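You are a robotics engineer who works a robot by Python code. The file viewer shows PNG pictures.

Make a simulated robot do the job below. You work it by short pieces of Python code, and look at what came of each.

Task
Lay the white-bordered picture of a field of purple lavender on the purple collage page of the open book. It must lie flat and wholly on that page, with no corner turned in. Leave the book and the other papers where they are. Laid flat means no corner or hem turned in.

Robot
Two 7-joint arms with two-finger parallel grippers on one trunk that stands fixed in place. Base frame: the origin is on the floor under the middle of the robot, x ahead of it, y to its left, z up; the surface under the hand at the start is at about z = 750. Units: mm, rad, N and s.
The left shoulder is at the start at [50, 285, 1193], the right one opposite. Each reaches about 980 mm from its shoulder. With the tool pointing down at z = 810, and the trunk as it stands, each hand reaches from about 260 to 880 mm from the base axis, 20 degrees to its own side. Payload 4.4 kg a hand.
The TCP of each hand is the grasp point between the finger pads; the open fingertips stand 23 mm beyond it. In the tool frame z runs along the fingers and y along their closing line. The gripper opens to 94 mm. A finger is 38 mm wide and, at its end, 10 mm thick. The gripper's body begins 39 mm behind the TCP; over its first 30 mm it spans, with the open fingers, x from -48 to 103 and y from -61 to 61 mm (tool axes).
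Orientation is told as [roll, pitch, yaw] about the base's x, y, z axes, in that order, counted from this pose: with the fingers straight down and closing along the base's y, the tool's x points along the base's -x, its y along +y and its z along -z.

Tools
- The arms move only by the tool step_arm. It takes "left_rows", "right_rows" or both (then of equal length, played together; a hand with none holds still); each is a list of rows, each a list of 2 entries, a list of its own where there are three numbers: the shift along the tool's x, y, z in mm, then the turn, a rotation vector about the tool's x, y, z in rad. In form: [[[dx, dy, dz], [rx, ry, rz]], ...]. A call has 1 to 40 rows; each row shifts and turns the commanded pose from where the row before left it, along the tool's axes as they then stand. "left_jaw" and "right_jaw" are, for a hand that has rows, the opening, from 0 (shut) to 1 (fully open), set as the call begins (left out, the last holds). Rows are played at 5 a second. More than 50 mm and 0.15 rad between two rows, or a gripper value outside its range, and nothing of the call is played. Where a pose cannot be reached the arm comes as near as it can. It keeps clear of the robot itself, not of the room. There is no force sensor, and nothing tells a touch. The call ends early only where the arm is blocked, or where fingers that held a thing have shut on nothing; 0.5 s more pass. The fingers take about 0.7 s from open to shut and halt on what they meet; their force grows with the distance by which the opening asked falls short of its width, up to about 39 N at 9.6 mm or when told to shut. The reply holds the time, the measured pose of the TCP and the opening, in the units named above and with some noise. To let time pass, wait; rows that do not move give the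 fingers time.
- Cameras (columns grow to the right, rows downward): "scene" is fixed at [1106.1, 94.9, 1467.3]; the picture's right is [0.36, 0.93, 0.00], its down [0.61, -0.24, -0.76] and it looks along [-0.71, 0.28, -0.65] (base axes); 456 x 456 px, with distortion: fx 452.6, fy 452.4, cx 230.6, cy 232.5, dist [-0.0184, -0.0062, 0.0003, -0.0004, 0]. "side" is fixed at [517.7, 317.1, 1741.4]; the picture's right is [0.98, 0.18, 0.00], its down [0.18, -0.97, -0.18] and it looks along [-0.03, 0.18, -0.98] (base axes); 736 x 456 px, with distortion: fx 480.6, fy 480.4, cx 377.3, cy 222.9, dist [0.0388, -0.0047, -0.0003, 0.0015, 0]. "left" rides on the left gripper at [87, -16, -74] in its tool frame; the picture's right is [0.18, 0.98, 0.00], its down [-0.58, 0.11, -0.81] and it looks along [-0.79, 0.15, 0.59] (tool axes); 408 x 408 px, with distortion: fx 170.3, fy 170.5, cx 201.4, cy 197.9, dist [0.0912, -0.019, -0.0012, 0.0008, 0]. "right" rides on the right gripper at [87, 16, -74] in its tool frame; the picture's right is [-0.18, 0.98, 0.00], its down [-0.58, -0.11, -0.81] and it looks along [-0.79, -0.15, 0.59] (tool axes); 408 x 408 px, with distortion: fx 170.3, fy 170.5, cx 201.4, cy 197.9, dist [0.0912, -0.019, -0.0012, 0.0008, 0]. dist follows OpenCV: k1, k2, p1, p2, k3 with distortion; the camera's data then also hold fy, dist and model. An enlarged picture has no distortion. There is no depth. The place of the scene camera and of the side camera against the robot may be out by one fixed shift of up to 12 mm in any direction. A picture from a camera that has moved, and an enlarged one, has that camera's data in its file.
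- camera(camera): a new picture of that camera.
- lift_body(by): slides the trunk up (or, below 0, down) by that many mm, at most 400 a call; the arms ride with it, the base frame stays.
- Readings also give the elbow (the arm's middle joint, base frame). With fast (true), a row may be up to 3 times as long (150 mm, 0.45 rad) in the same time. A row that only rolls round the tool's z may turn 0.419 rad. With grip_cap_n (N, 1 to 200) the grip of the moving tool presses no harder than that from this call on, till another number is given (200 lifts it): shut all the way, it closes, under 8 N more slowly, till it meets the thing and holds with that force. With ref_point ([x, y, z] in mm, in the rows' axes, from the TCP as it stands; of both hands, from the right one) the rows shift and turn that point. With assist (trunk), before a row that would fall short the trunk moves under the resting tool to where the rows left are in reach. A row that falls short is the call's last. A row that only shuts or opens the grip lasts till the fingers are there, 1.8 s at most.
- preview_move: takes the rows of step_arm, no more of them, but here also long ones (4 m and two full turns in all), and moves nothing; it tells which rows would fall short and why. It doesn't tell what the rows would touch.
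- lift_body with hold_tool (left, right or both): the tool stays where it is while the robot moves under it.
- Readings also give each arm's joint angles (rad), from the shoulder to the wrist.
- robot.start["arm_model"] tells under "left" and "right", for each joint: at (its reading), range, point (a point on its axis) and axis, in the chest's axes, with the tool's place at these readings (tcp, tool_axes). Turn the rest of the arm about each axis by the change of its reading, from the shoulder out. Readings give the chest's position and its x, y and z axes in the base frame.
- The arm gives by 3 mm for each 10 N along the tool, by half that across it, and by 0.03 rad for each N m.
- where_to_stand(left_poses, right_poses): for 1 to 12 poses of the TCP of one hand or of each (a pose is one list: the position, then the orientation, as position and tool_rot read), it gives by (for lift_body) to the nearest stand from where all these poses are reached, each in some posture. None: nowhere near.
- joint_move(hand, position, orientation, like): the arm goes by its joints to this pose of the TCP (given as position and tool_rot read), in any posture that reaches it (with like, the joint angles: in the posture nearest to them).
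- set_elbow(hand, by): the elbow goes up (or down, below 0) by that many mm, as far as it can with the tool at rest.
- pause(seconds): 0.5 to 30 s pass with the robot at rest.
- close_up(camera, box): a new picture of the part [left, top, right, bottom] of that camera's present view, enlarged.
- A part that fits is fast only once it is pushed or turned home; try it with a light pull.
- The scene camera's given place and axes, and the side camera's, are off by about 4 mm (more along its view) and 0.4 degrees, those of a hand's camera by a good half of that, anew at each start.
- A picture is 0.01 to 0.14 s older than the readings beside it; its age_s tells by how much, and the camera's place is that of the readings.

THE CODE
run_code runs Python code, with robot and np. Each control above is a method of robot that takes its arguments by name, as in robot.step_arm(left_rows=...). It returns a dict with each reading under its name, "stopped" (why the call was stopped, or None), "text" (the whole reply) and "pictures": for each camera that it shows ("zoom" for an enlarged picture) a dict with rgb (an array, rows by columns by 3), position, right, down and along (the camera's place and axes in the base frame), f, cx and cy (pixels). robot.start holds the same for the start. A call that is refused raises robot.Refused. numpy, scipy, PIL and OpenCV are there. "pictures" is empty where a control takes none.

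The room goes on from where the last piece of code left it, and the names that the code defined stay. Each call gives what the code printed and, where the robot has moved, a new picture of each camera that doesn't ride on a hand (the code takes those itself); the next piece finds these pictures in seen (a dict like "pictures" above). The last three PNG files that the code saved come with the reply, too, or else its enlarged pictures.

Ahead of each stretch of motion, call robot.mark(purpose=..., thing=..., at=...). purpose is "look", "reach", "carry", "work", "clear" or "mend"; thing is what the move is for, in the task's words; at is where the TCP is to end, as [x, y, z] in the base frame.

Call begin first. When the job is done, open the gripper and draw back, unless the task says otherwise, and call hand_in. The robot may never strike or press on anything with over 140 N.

Request:
begin()

```text
The code runs in /workdir/runs/start0.
t: 0.0
left_position: [387.8, 474.7, 1036.3]
left_tool_rot: [-0.001, -0.001, 0.0]
left_width: 93.9
left_joint angles: [-0.112, 1.428, 0.204, 2.258, 1.518, -1.731, 0.661]
left_elbow: [63.5, 699.6, 1135.2]
right_position: [628.4, 29.4, 1054.6]
right_tool_rot: [0.001, -0.001, 0.0]
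right_width: 93.8
right_joint angles: [1.55, 0.169, -1.484, 1.377, -1.607, 1.649, -1.936]
right_elbow: [467.1, -335.3, 1185.8]
trunk travel left (down, up): [-272.0, 291.0]
chest position: [-0.4, 0.3, 1193.1]
chest axes: [[1.0, 0.0, 0.0], [0.0, 1.0, 0.0], [0.0, 0.0, 1.0]]
at 0 s; pictures: scene, side
```

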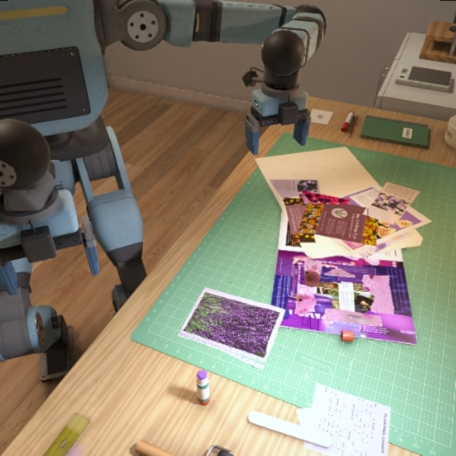

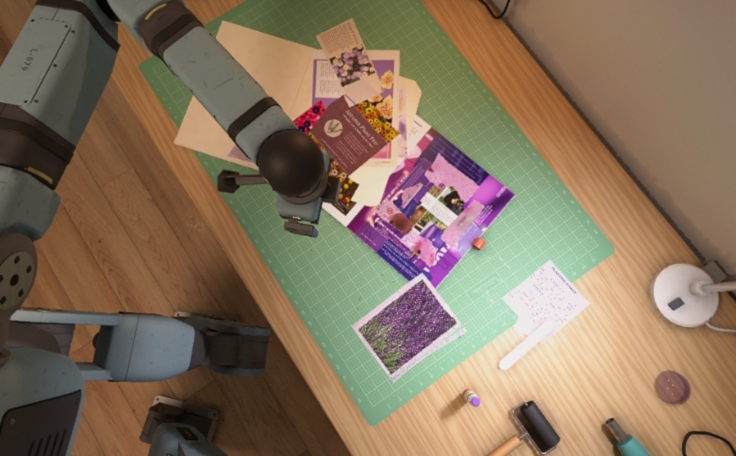

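```python
from PIL import Image
import cv2
print(robot.start.keys())
for k,v in robot.start['pictures'].items():
    print(k,{a:b for a,b in v.items() if a!='rgb'})
z1=robot.close_up(camera='side',box=[340,260,480,400])['pictures']['zoom']
z2=robot.close_up(camera='scene',box=[170,270,290,390])['pictures']['zoom']
z3=robot.close_up(camera='side',box=[320,100,530,310])['pictures']['zoom']
for i,z in enumerate([z1,z2,z3]):
    print(z['rgb'].shape,{a:b for a,b in z.items() if a!='rgb'})
    Image.fromarray(z['rgb']).save(f'z{i}.png')
print(robot.start['arm_model'])
```

```text
dict_keys(['stopped', 'text', 't', 'left_position', 'left_tool_rot', 'left_width', 'left_joint angles', 'left_elbow', 'right_position', 'right_tool_rot', 'right_width', 'right_joint angles', 'right_elbow', 'trunk travel left (down, up)', 'chest position', 'chest axes', 'pictures', 'arm_model'])
scene {'position': array([1106.1,   94.9, 1467.3]), 'right': array([0.3622, 0.9321, 0.    ]), 'down': array([ 0.6058, -0.2354, -0.76  ]), 'along': array([-0.7084,  0.2753, -0.65  ]), 'f': 452.6, 'cx': 230.6, 'cy': 232.5, 'fy': 452.4, 'dist': array([-0.0184, -0.0062,  0.0003, -0.0004,  0.    ]), 'model': 'radial', 'age_s': 0.096}
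right {'position': array([ 541.4,   46.3, 1127.5]), 'right': array([0.1846, 0.9828, 0.0018]), 'down': array([ 0.5808, -0.1105,  0.8064]), 'along': array([ 0.7928, -0.1477, -0.5913]), 'f': 170.3, 'cx': 201.4, 'cy': 197.9, 'fy': 170.5, 'dist': array([ 0.0912, -0.019 , -0.0012,  0.0008,  0.    ]), 'model': 'radial', 'age_s': 0.043}
left {'position': array([ 300.7,  457.2, 1110.1]), 'right': array([-0.1826,  0.9832,  0.0011]), 'down': array([0.5817, 0.107 , 0.8064]), 'along': array([ 0.7927,  0.1478, -0.5914]), 'f': 170.3, 'cx': 201.4, 'cy': 197.9, 'fy': 170.5, 'dist': array([ 0.0912, -0.019 , -0.0012,  0.0008,  0.    ]), 'model': 'radial', 'age_s': 0.018}
side {'position': array([ 517.7,  317.1, 1741.4]), 'right': array([0.9832, 0.1827, 0.    ]), 'down': array([ 0.1796, -0.9666, -0.1829]), 'along': array([-0.0334,  0.1798, -0.9831]), 'f': 480.6, 'cx': 377.3, 'cy': 222.9, 'fy': 480.4, 'dist': array([ 0.0388, -0.0047, -0.0003,  0.0015,  0.    ]), 'model': 'radial', 'age_s': 0.111}
(454, 736, 3) {'position': array([ 517.7,  317.1, 1741.4]), 'right': array([0.9832, 0.1827, 0.    ]), 'down': array([ 0.1796, -0.9666, -0.1829]), 'along': array([-0.0334,  0.1798, -0.9831]), 'f': 1568.1, 'cx': 261.7, 'cy': -120.9, 'age_s': 0.111}
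(456, 456, 3) {'position': array([1106.1,   94.9, 1467.3]), 'right': array([0.3622, 0.9321, 0.    ]), 'down': array([ 0.6058, -0.2354, -0.76  ]), 'along': array([-0.7084,  0.2753, -0.65  ]), 'f': 1713.4, 'cx': 230.1, 'cy': -142.2, 'age_s': 0.096}
(454, 736, 3) {'position': array([ 517.7,  317.1, 1741.4]), 'right': array([0.9832, 0.1827, 0.    ]), 'down': array([ 0.1796, -0.9666, -0.1829]), 'along': array([-0.0334,  0.1798, -0.9831]), 'f': 1041.7, 'cx': 265.4, 'cy': 265.7, 'age_s': 0.111}
{'left': {'at': [-0.11135, 1.4282, 0.2042, 2.25898, 1.51879, -1.73119, 0.66183], 'range': [[-1.15192, 2.96706], [-0.40143, 2.56563], [-2.56563, 2.56563], [0.03491, 2.51327], [-2.86234, 2.86234], [-2.00713, 2.00713], [-3.00197, 3.00197]], 'point': [[50.0, 209.4, 0.0], [50.0, 285.0, 0.0], [48.0, 409.7, -17.8], [63.3, 701.3, -57.5], [175.4, 639.4, -38.1], [387.3, 474.4, 5.3], [387.2, 474.4, -49.7]], 'axis': [[0.0, -1.0, 0.0], [0.9938, 0.0, -0.1112], [0.0158, -0.9899, 0.1411], [0.0937, -0.1391, -0.9858], [-0.779, 0.6064, -0.1596], [-0.6143, -0.7891, 0.0002], [0.0002, 0.0, 1.0]], 'slides': [False, False, False, False, False, False, False], 'tcp': [387.2, 474.4, -156.7], 'tool_axes': [[-1.0, -0.0004, 0.0002], [-0.0004, 1.0, 0.0], [-0.0002, 0.0, -1.0]]}, 'right': {'at': [1.55038, 0.16842, -1.48318, 1.37759, -1.60692, 1.64951, -1.93487], 'range': [[-1.15192, 2.96706], [-0.40143, 2.56563], [-2.56563, 2.56563], [0.03491, 2.51327], [-2.86234, 2.86234], [-2.00713, 2.00713], [-3.00197, 3.00197]], 'point': [[50.0, -209.4, 0.0], [50.0, -285.0, 0.0], [174.2, -306.1, -2.5], [467.3, -335.8, -6.8], [531.5, -223.6, 2.5], [628.0, 29.8, 23.9], [628.0, 29.8, -31.1]], 'axis': [[0.0, -1.0, 0.0], [-0.0205, 0.0, -0.9998], [0.9856, -0.1676, -0.0202], [0.0057, -0.0863, 0.9963], [0.3549, 0.9316, 0.0787], [-0.9345, 0.356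, -0.0001], [0.0001, 0.0, -1.0]], 'slides': [False, False, False, False, False, False, False], 'tcp': [628.0, 29.8, -138.1], 'tool_axes': [[-1.0, -0.0001, -0.0001], [-0.0001, 1.0, 0.0], [0.0001, 0.0, -1.0]]}}
at 0 s; pictures: z0.png, z1.png, z2.png
```

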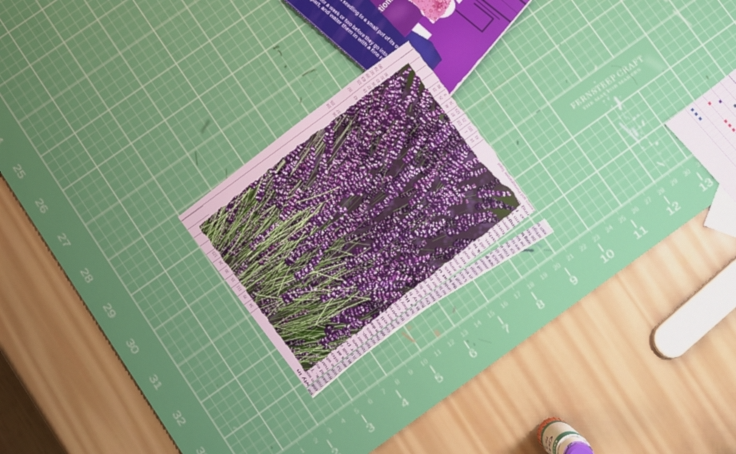

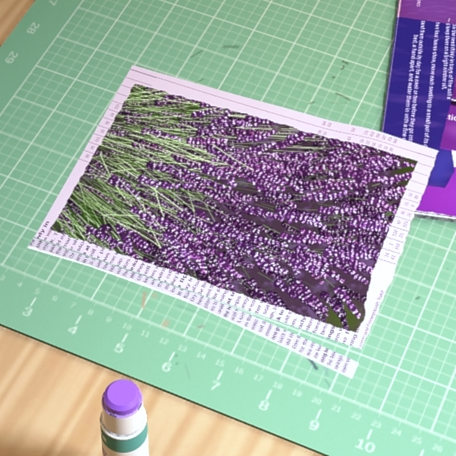

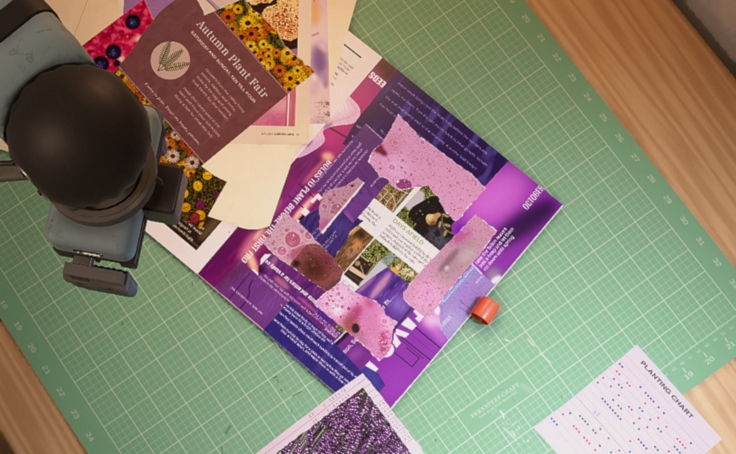

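```python
Z={}
def cu(cam,box,name):
    z=robot.close_up(camera=cam,box=box)['pictures']['zoom']
    Z[name]=z
    im=Image.fromarray(z['rgb']); im=im.resize((im.width*2,im.height*2),Image.LANCZOS); im.save(name+'.png')
    print(name,z['rgb'].shape,z['f'],z['cx'],z['cy'])
    return z
cu('scene',[230,290,306,366],'a')
cu('side',[380,265,502,341],'b')
cu('right',[120,100,280,260],'c')
```

```text
a (456, 456, 3) 2704.9 3.8 -343.7
b (454, 736, 3) 2879.4 -12.1 -251.8
c (408, 408, 3) 442.7 207.6 247.6
at 0 s; pictures: a.png, b.png, c.png
```

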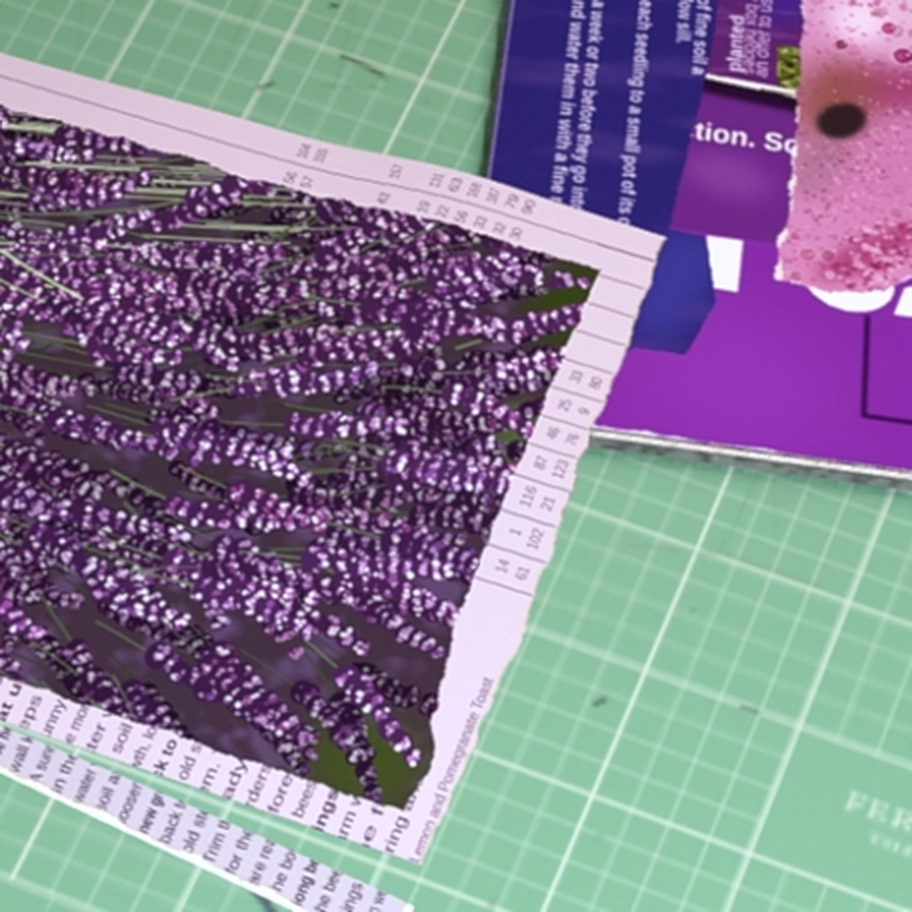

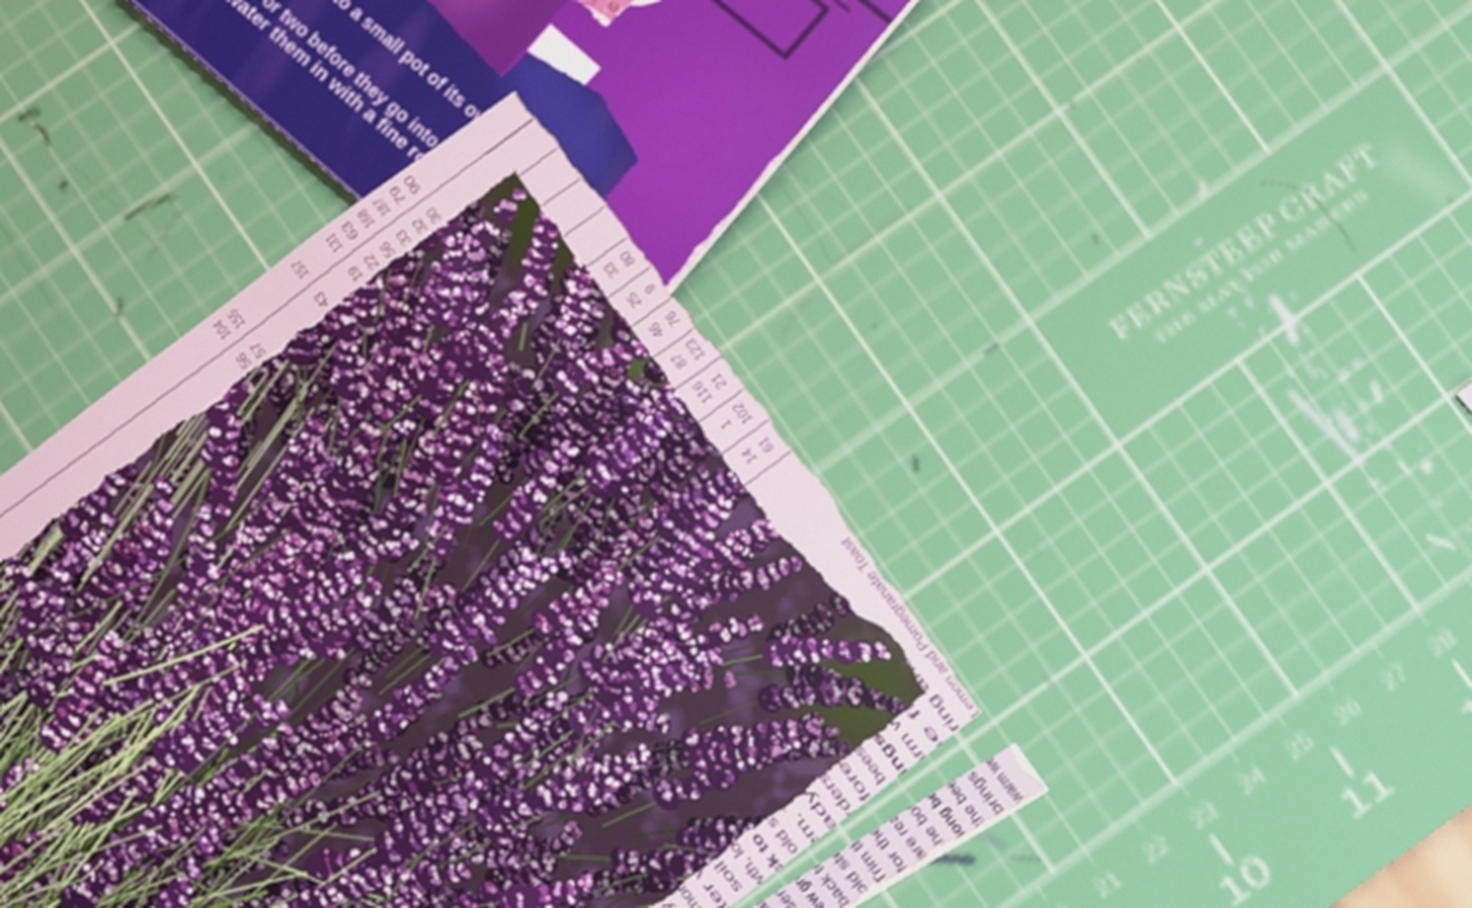

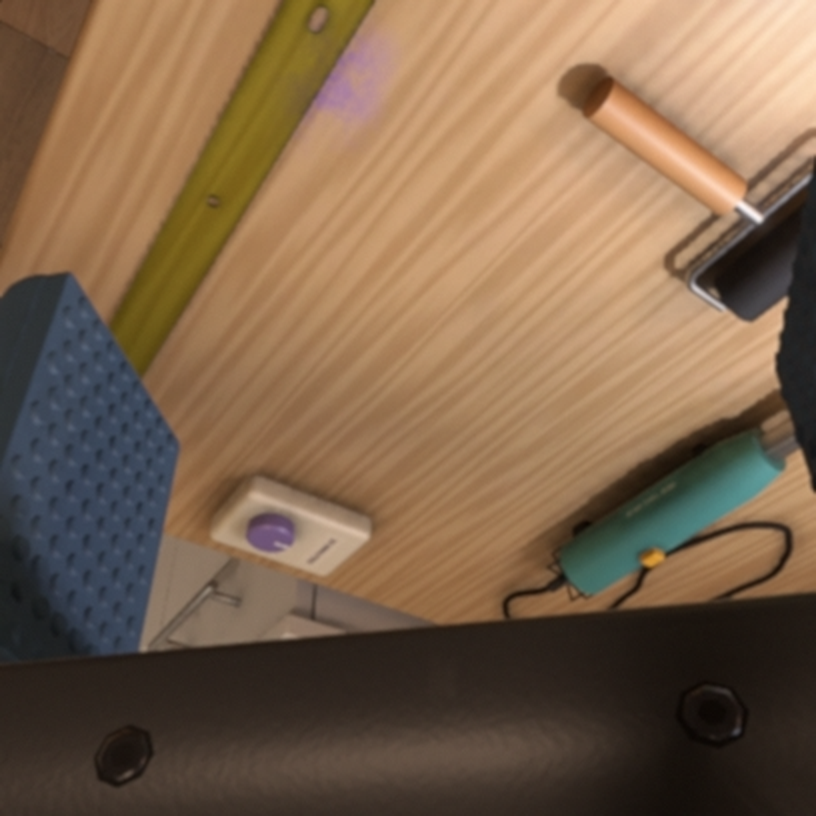

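```python
def cam(c,name=None,s=2):
    z=robot.camera(camera=c)['pictures'][c]
    name=name or c
    Z[name]=z
    im=Image.fromarray(z['rgb']); im=im.resize((im.width*s,im.height*s),Image.LANCZOS); im.save(name+'.png')
    return z
cam('left');cam('right');
cu('scene',[260,220,430,390],'d');
```

```text
d (456, 456, 3) 1204.1 -78.4 33.7
at 0 s; pictures: left.png, right.png, d.png
```

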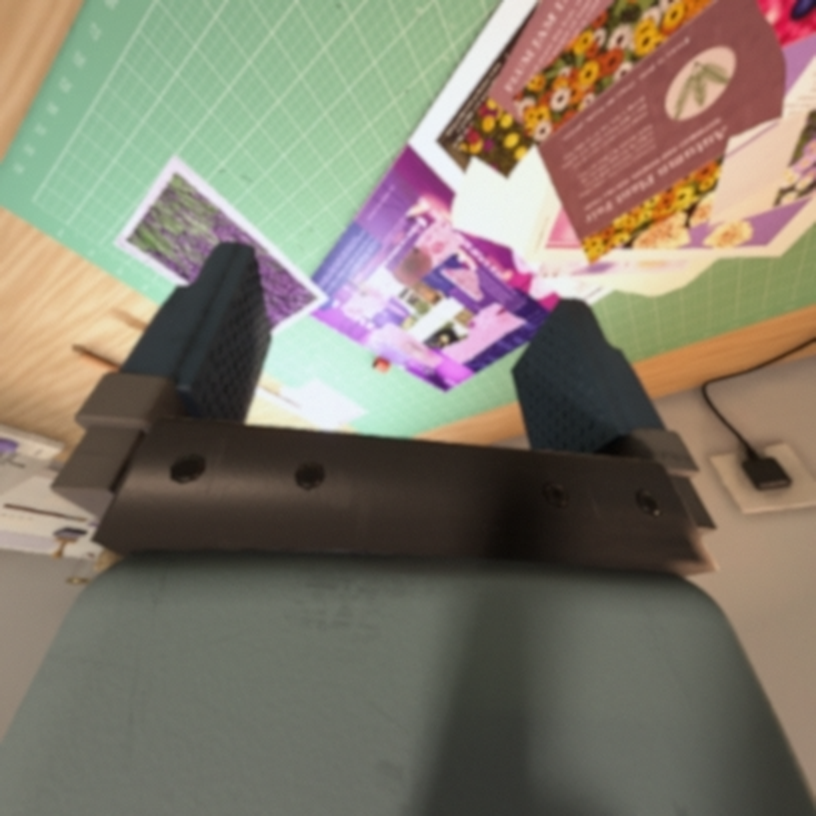

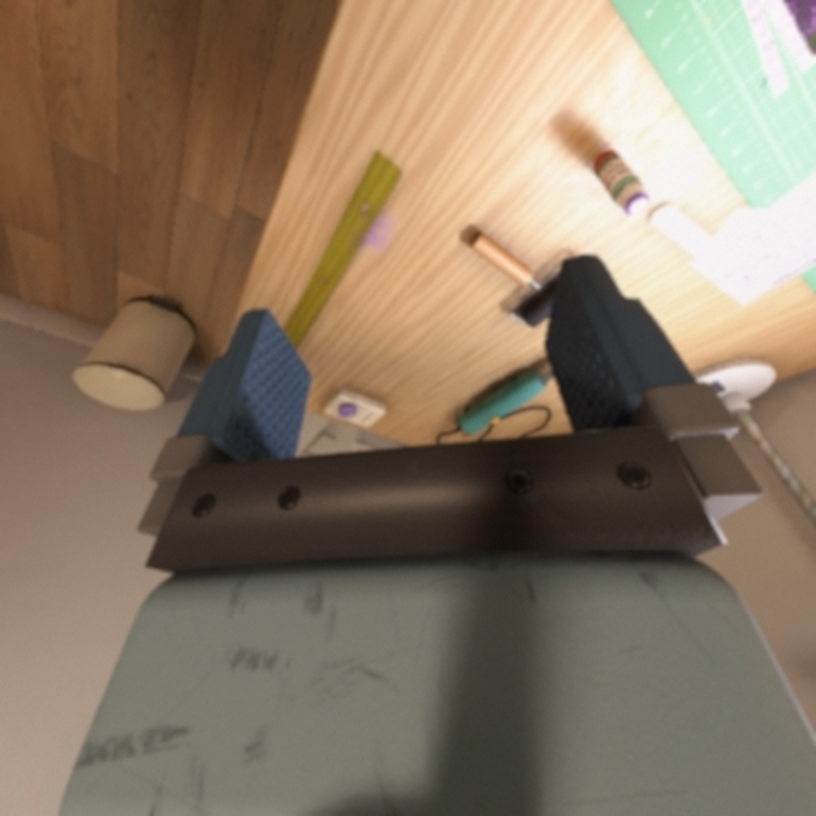

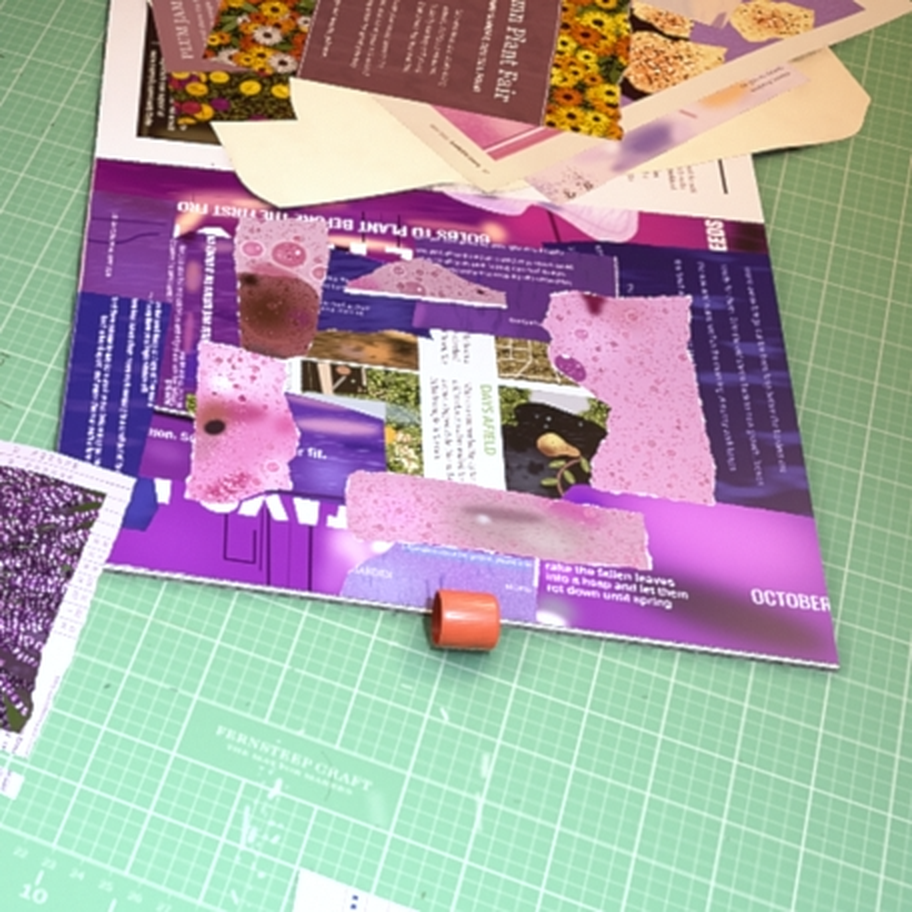

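```python
cu('scene',[172,305,248,381],'e');
cu('side',[360,315,482,391],'f');
cu('side',[335,275,457,351],'g');
```

```text
e (456, 456, 3) 2704.9 351.2 -433.8
f (454, 736, 3) 2885.5 107.1 -551.1
g (454, 736, 3) 2882.4 256.1 -312.3
at 0 s; pictures: e.png, f.png, g.png
```

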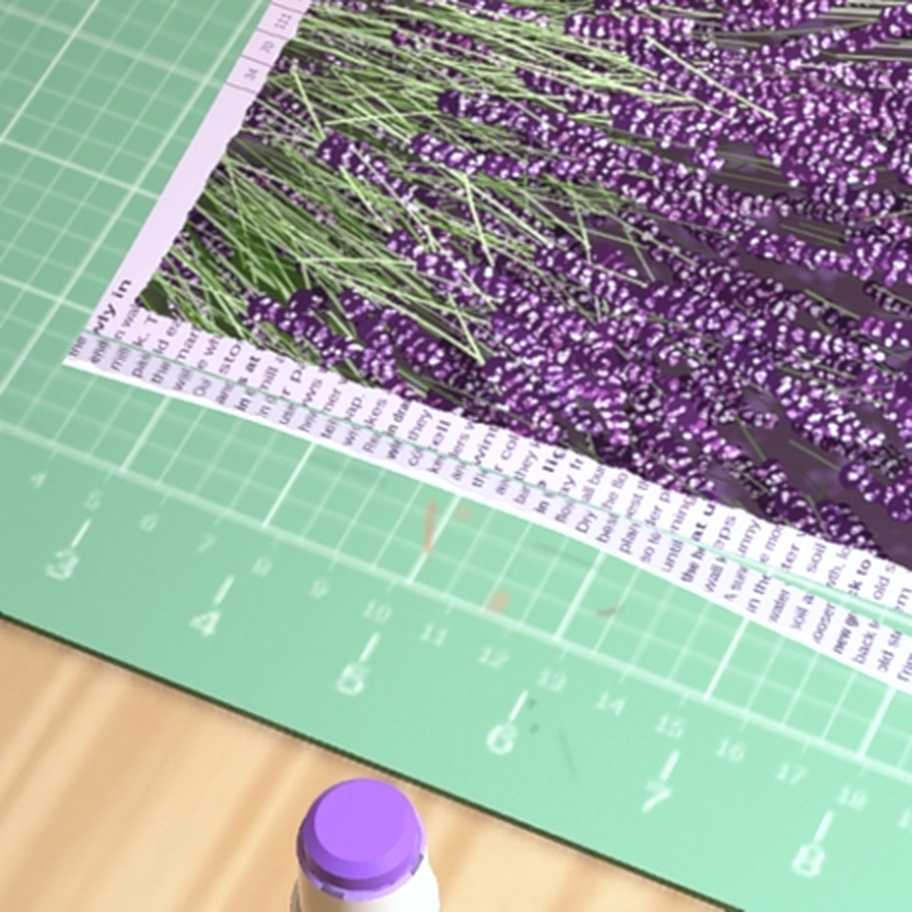

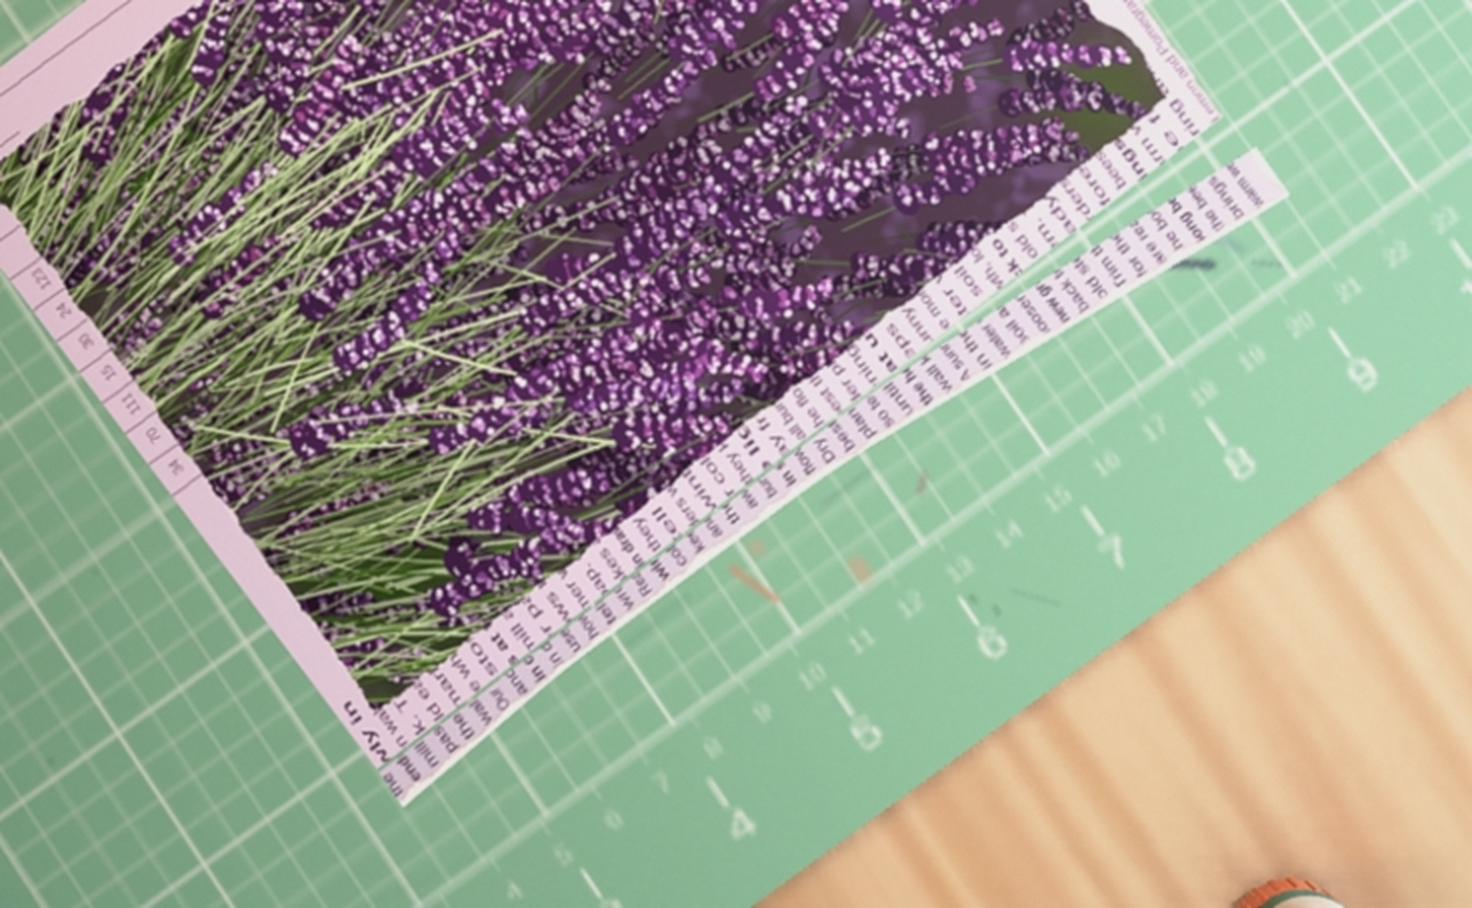

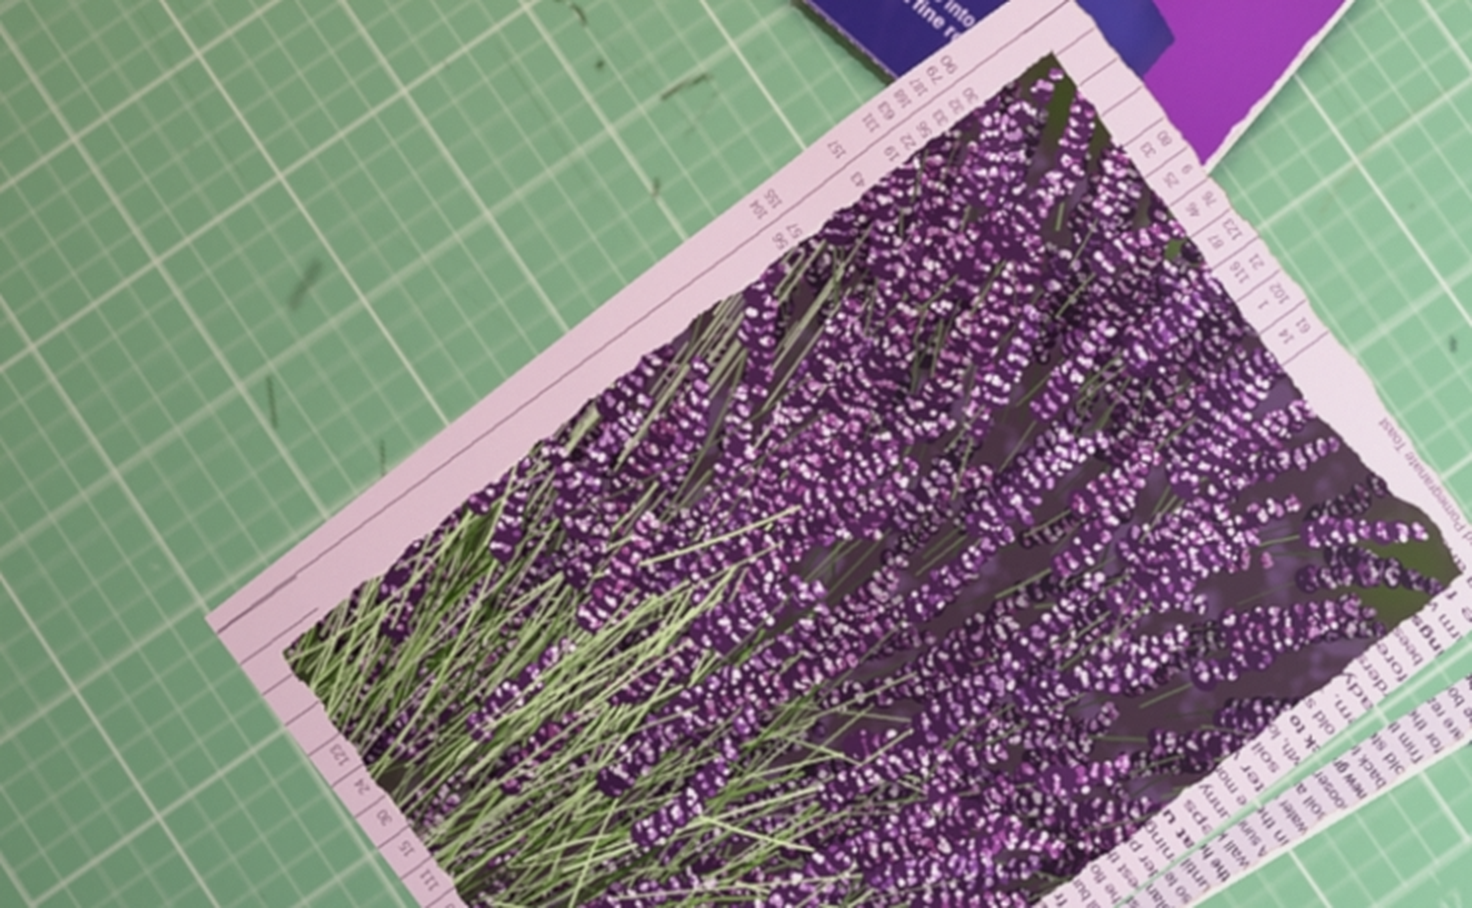

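```python
cu('left',[45,65,175,195],'h');
cu('right',[330,0,408,78],'i');
cu('left',[140,60,290,210],'j');
```

```text
h (408, 408, 3) 560.3 489.3 416.4
i (408, 408, 3) 980.7 -672.0 1032.8
j (408, 408, 3) 471.7 168.1 368.8
at 0 s; pictures: h.png, i.png, j.png
```

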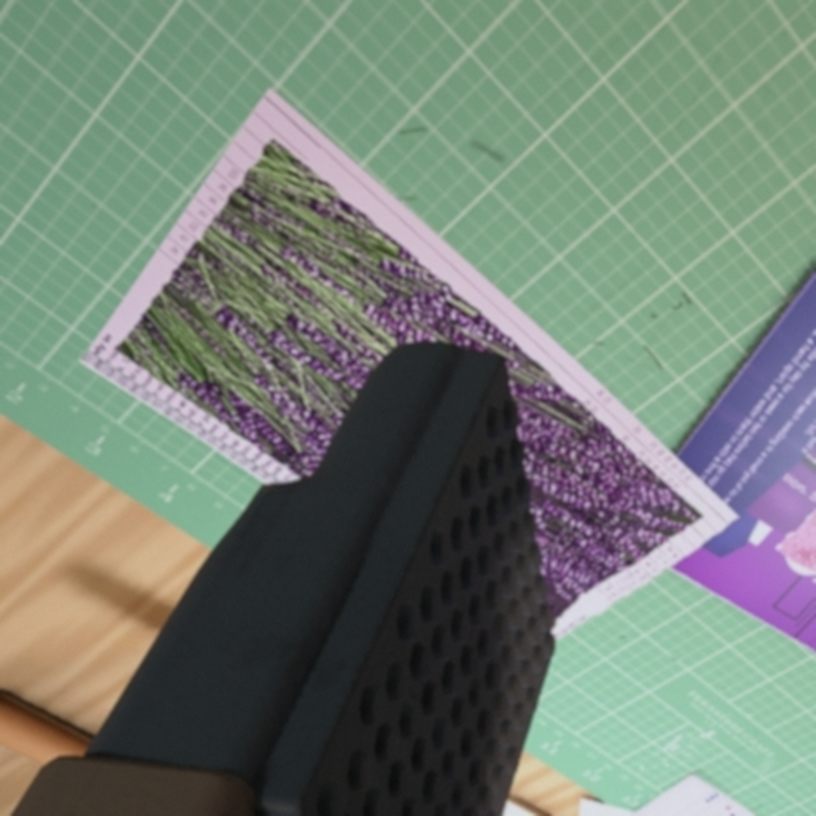

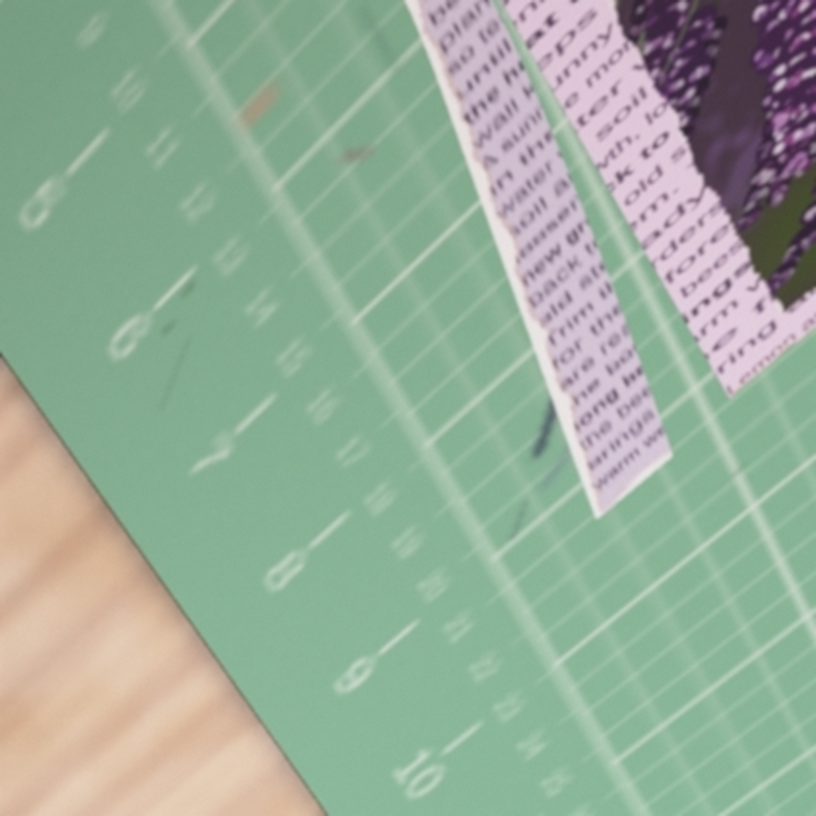

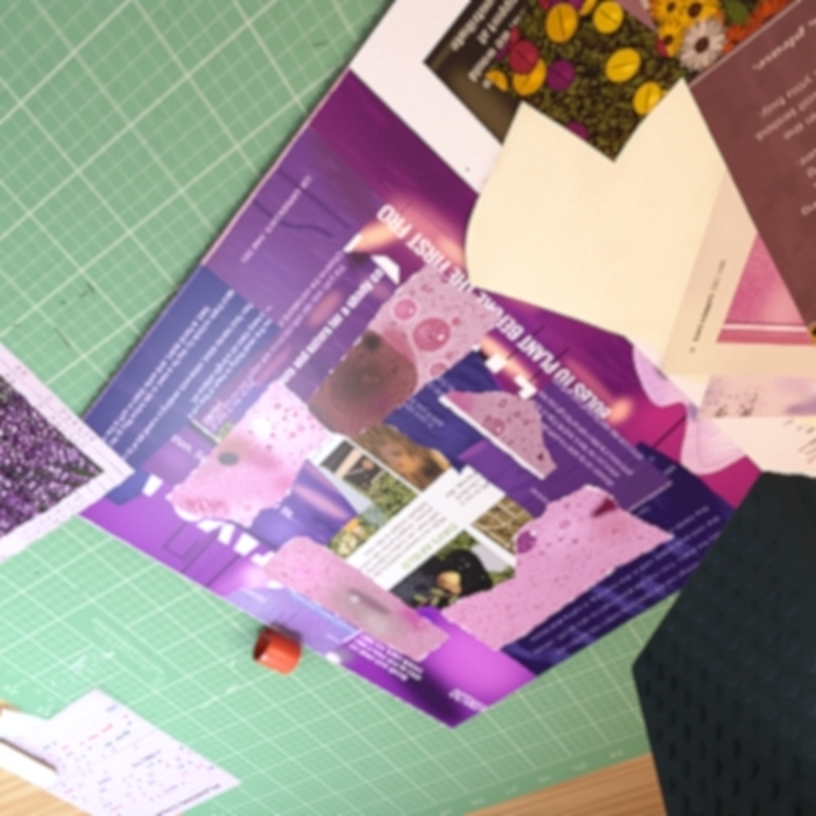

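```python
def ray(z,u,v):
    fy=z.get('fy',z['f'])
    if 'dist' in z:
        K=np.array([[z['f'],0,z['cx']],[0,fy,z['cy']],[0,0,1]])
        x,y=cv2.undistortPointsIter(np.array([[[u,v]]],float),K,np.array(z['dist']),None,None,(3,100,1e-9))[0,0]
    else:
        x,y=(u-z['cx'])/z['f'],(v-z['cy'])/fy
    d=z['along']+x*z['right']+y*z['down']
    return np.array(z['position'],float),d/np.linalg.norm(d)
def R2(name,u,v,s=2): return ray(Z[name],(u+0.5)/s-0.5,(v+0.5)/s-0.5)
def onz(r,h): p,d=r; return p+d*(h-p[2])/d[2]
def tri(rs):
    A=np.zeros((3,3));b=np.zeros(3)
    for p,d in rs:
        M=np.eye(3)-np.outer(d,d);A+=M;b+=M@p
    X=np.linalg.solve(A,b)
    return X,[round(float(np.linalg.norm(np.cross(X-p,d))),1) for p,d in rs]
np.set_printoptions(precision=2,suppress=True)
Z['z0'],Z['z1'],Z['z2']=z1,z2,z3
pts={
'A(book corner)':dict(side=R2('b',516,91),scene=R2('a',666,238),left=R2('h',738,516)),
'B(far right)':dict(side=R2('b',981,713),scene=R2('a',423,864),right=R2('i',730,398)),
'C(near right)':dict(side=R2('f',381,775),scene=R2('e',82,333),left=R2('h',88,350)),
'D(near left)':dict(side=R2('g',205,617),scene=R2('z1',134,66,1),left=R2('h',270,88)),
'strip1':dict(side=R2('b',1016,744),scene=R2('z1',357,362,1),right=R2('i',673,457)),
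'strip2':dict(side=R2('b',1048,789),scene=R2('z1',353,378,1),right=R2('i',598,519)),
'strip0':dict(side=R2('f',403,806),scene=R2('e',64,362),left=R2('h',80,361)),
'page far':dict(side=R2('z2',563,205,1),scene=R2('d',838,665),left=R2('j',453,728)),
'page spine near':dict(side=R2('z2',198,273,1),scene=R2('d',97,157),left=R2('j',350,70)),
'page spine far':dict(side=R2('z2',383,60,1),scene=R2('d',765,222)),
}
for k,v in pts.items():
    print(k,tri(list(v.values())),tri([v['side'],v['scene']]))
    for c,r in v.items(): print('    ',c,onz(r,752))
```

```text
A(book corner) (array([592.88, 414.48, 751.89]), [1.8, 1.0, 1.7]) (array([593.85, 412.96, 754.93]), [0.2, 0.2])
     side [594.   413.08 752.  ]
     scene [591.79 414.44 752.  ]
     left [592.12 416.13 752.  ]
B(far right) (array([687.08, 326.53, 756.83]), [2.2, 4.2, 5.8]) (array([688.28, 324.72, 752.21]), [0.3, 0.3])
     side [688.19 324.42 752.  ]
     scene [688.28 325.1  752.  ]
     right [686.86 336.42 752.  ]
C(near right) (array([566.68, 195.31, 748.74]), [2.2, 1.6, 1.5]) (array([568.54, 195.39, 752.92]), [0.9, 0.9])
     side [568.32 194.42 752.  ]
     scene [568.2  196.35 752.  ]
     left [562.41 198.1  752.  ]
D(near left) (array([470.36, 281.61, 746.47]), [2.1, 2.0, 1.6]) (array([472.39, 281.52, 749.79]), [1.4, 1.4])
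     side [472.01 280.28 752.  ]
     scene [474.87 282.23 752.  ]
     left [466.15 284.08 752.  ]
strip1 (array([693.25, 322.09, 757.34]), [1.7, 4.5, 5.9]) (array([694.5 , 320.18, 752.67]), [0.3, 0.3])
     side [694.74 320.45 752.  ]
     scene [694.02 320.11 752.  ]
     right [693.31 332.46 752.  ]
strip2 (array([699.99, 316.33, 756.57]), [2.2, 4.1, 5.8]) (array([701.22, 314.41, 752.14]), [0.3, 0.3])
     side [701.13 314.13 752.  ]
     scene [701.24 314.74 752.  ]
     right [699.93 325.81 752.  ]
strip0 (array([571.26, 191.07, 749.05]), [2.0, 1.5, 1.4]) (array([572.94, 191.17, 752.84]), [0.8, 0.8])
     side [572.74 190.28 752.  ]
     scene [572.64 192.05 752.  ]
     left [567.32 193.6  752.  ]
page far (array([757.45, 612.77, 750.53]), [2.6, 3.1, 4.6]) (array([758.07, 609.2 , 752.51]), [1.2, 1.2])
     side [758.86 610.45 752.  ]
     scene [757.47 608.3  752.  ]
     left [756.74 617.1  752.  ]
page spine near (array([419.5 , 481.89, 747.4 ]), [2.5, 0.9, 2.3]) (array([421.51, 479.7 , 750.9 ]), [0.4, 0.4])
     side [421.46 479.13 752.  ]
     scene [422.69 479.52 752.  ]
     left [417.2  483.66 752.  ]
page spine far (array([561.92, 726.47, 751.51]), [0.4, 0.4]) (array([561.92, 726.47, 751.51]), [0.4, 0.4])
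     side [561.72 725.92 752.  ]
     scene [562.36 726.44 752.  ]
at 0 s; pictures: none, as the robot has not moved
```

```python
def proj(z,P):
    P=np.asarray(P,float)-z['position']
    x=P@z['right'];y=P@z['down'];w=P@z['along']
    x=x/w;y=y/w
    if 'dist' in z:
        k1,k2,p1,p2,k3=z['dist'];r2=x*x+y*y;g=1+k1*r2+k2*r2*r2
        x,y=x*g+2*p1*x*y+p2*(r2+2*x*x),y*g+p1*(r2+2*y*y)+2*p2*x*y
    return np.stack([z['f']*x+z['cx'],z.get('fy',z['f'])*y+z['cy']],-1)
def grid(x0,x1,y0,y1,h,res):
    xs=np.arange(x0,x1,res);ys=np.arange(y1,y0,-res)
    X,Y=np.meshgrid(xs,ys)
    return np.stack([X,Y,np.zeros_like(X)+h],-1)
def ortho(z,G):
    uv=proj(z,G).astype(np.float32)
    im=cv2.remap(z['rgb'],uv[...,0],uv[...,1],cv2.INTER_CUBIC)
    H,W=z['rgb'].shape[:2]
    m=np.clip(np.minimum(np.minimum(uv[...,0]-1,W-2-uv[...,0]),np.minimum(uv[...,1]-1,H-2-uv[...,1])),0,20)
    return im,m
def mosaic(camn,G,zoom=5):
    z0=robot.camera(camera=camn)['pictures'][camn]
    H,W=z0['rgb'].shape[:2]
    uv=proj(z0,G[::20,::20]).reshape(-1,2)
    w,h=W/zoom,H/zoom
    acc=np.zeros(G.shape);ws=np.zeros(G.shape[:2])
    lo=uv.min(0)-3;hi=uv.max(0)+3
    for u in np.arange(lo[0],hi[0],w*0.85):
        for v in np.arange(lo[1],hi[1],h*0.85):
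            u_=int(np.clip(u,0,W-w));v_=int(np.clip(v,0,H-h))
            if not ((uv[:,0]>u_)&(uv[:,0]<u_+w)&(uv[:,1]>v_)&(uv[:,1]<v_+h)).any(): continue
            z=robot.close_up(camera=camn,box=[u_,v_,int(u_+w),int(v_+h)])['pictures']['zoom']
            im,m=ortho(z,G);acc+=im*m[...,None];ws+=m
    return (acc/np.maximum(ws,1e-6)[...,None]).astype(np.uint8)
RES=0.4
G=grid(400,800,160,760,752,RES)
Ms=mosaic('side',G);Mc=mosaic('scene',G)
Image.fromarray(np.hstack([Ms,Mc])).save('m.png')
r=robot.camera(camera='left');print(r.keys());print(r['text'])
```

```text
dict_keys(['stopped', 'text', 'taken', 'pictures'])
taken
at 0 s; pictures: m.png
```

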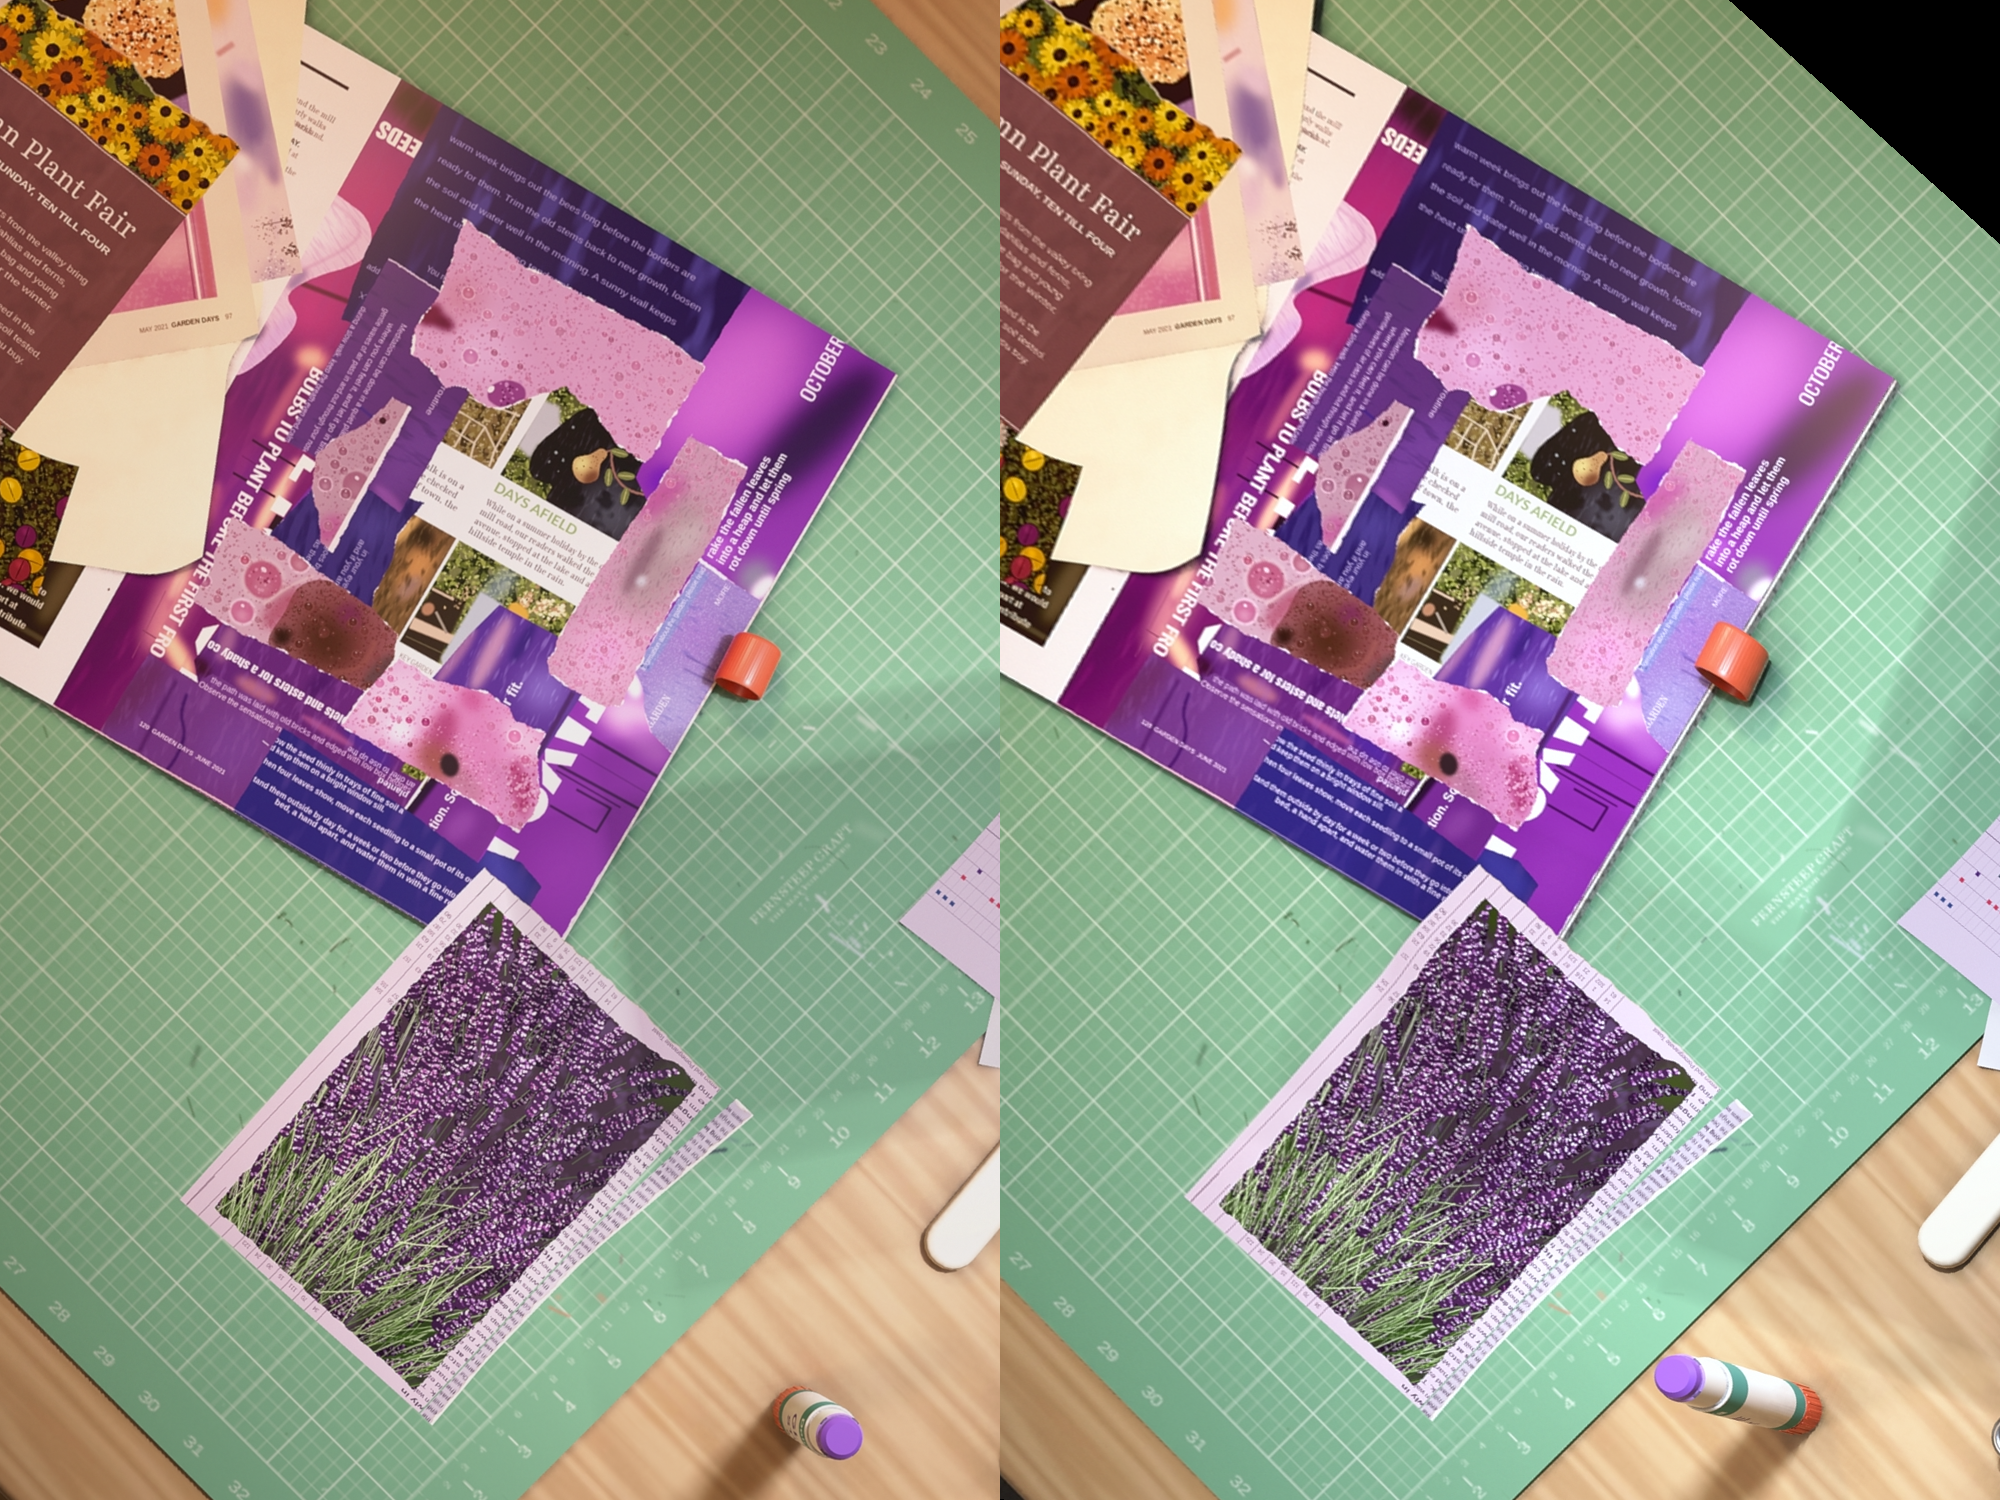

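```python
def hp(im):
    g=cv2.cvtColor(im,cv2.COLOR_RGB2GRAY).astype(np.float32)
    return cv2.GaussianBlur(g,(0,0),0.9)-cv2.GaussianBlur(g,(0,0),5)
def match(a,b,step=12,w=16,s=16,thr=0.75):
    out=[]
    for r in range(w+s,a.shape[0]-w-s,step):
        for c in range(w+s,a.shape[1]-w-s,step):
            t=a[r-w:r+w+1,c-w:c+w+1]
            if t.std()<0.8: continue
            R=cv2.matchTemplate(b[r-w-s:r+w+s+1,c-w-s:c+w+s+1],t,cv2.TM_CCOEFF_NORMED)
            _,mx,_,(j,i)=cv2.minMaxLoc(R)
            if mx<thr or i in(0,2*s) or j in (0,2*s): continue
            gx=(R[i,j+1]-R[i,j-1])/2;gy=(R[i+1,j]-R[i-1,j])/2
            hxy=(R[i+1,j+1]+R[i-1,j-1]-R[i+1,j-1]-R[i-1,j+1])/4
            Hh=np.array([[R[i,j+1]+R[i,j-1]-2*mx,hxy],[hxy,R[i+1,j]+R[i-1,j]-2*mx]])
            if np.linalg.eigvalsh(Hh).max()>-0.03: continue
            d=-np.linalg.solve(Hh,[gx,gy])
            out.append([c,r,c+j-s+d[0],r+i-s+d[1],mx])
    return np.array(out)
m=match(hp(Ms),hp(Mc))
hsv=cv2.cvtColor(cv2.GaussianBlur(Ms,(0,0),2),cv2.COLOR_RGB2HSV)
green=((hsv[...,0]>45)&(hsv[...,0]<85)&(hsv[...,2]>110)).astype(np.uint8)
green=cv2.erode(green,np.ones((41,41)))
sel=green[m[:,1].astype(int),m[:,0].astype(int)]>0
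Hm,inl=cv2.findHomography(m[sel,2:4],m[sel,:2],cv2.RANSAC,0.8);print(sel.sum(),inl.sum())
Ps=robot.start['pictures']['side']['position'];Pc=robot.start['pictures']['scene']['position']
def heights(m):
    q=cv2.perspectiveTransform(m[None,:,2:4].copy(),Hm)[0]
    d=(q-m[:,:2])*[RES,-RES]
    P=G[m[:,1].astype(int),m[:,0].astype(int)]
    k=(P[:,:2]-Pc[:2])/(Pc[2]-752)-(P[:,:2]-Ps[:2])/(Ps[2]-752)
    h=(d*k).sum(1)/(k*k).sum(1);e=np.linalg.norm(d-h[:,None]*k,axis=1)
    return P,h,e
def hshow(Ms,m,name,hmax=8):
    P,h,e=heights(m)
    im=(Ms*0.6).astype(np.uint8)
    for (c,r,*_),hh,ee in zip(m,h,e):
        if ee>0.4: continue
        col=cv2.applyColorMap(np.uint8([[np.clip((hh+1)/(hmax+1),0,1)*255]]),cv2.COLORMAP_JET)[0,0][::-1]
        cv2.circle(im,(int(c),int(r)),4,tuple(int(x) for x in col),-1)
    for (c,r,*_),hh,ee in zip(m,h,e):
        if ee<0.4 and (c-32)%48==0 and (r-32)%48==0: cv2.putText(im,'%.1f'%hh,(int(c)-14,int(r)+4),0,0.5,(255,255,255),2)
    Image.fromarray(im).save(name)
hshow(Ms,m,'hm.png')
```

```text
2019 2012
at 0 s; pictures: hm.png
```

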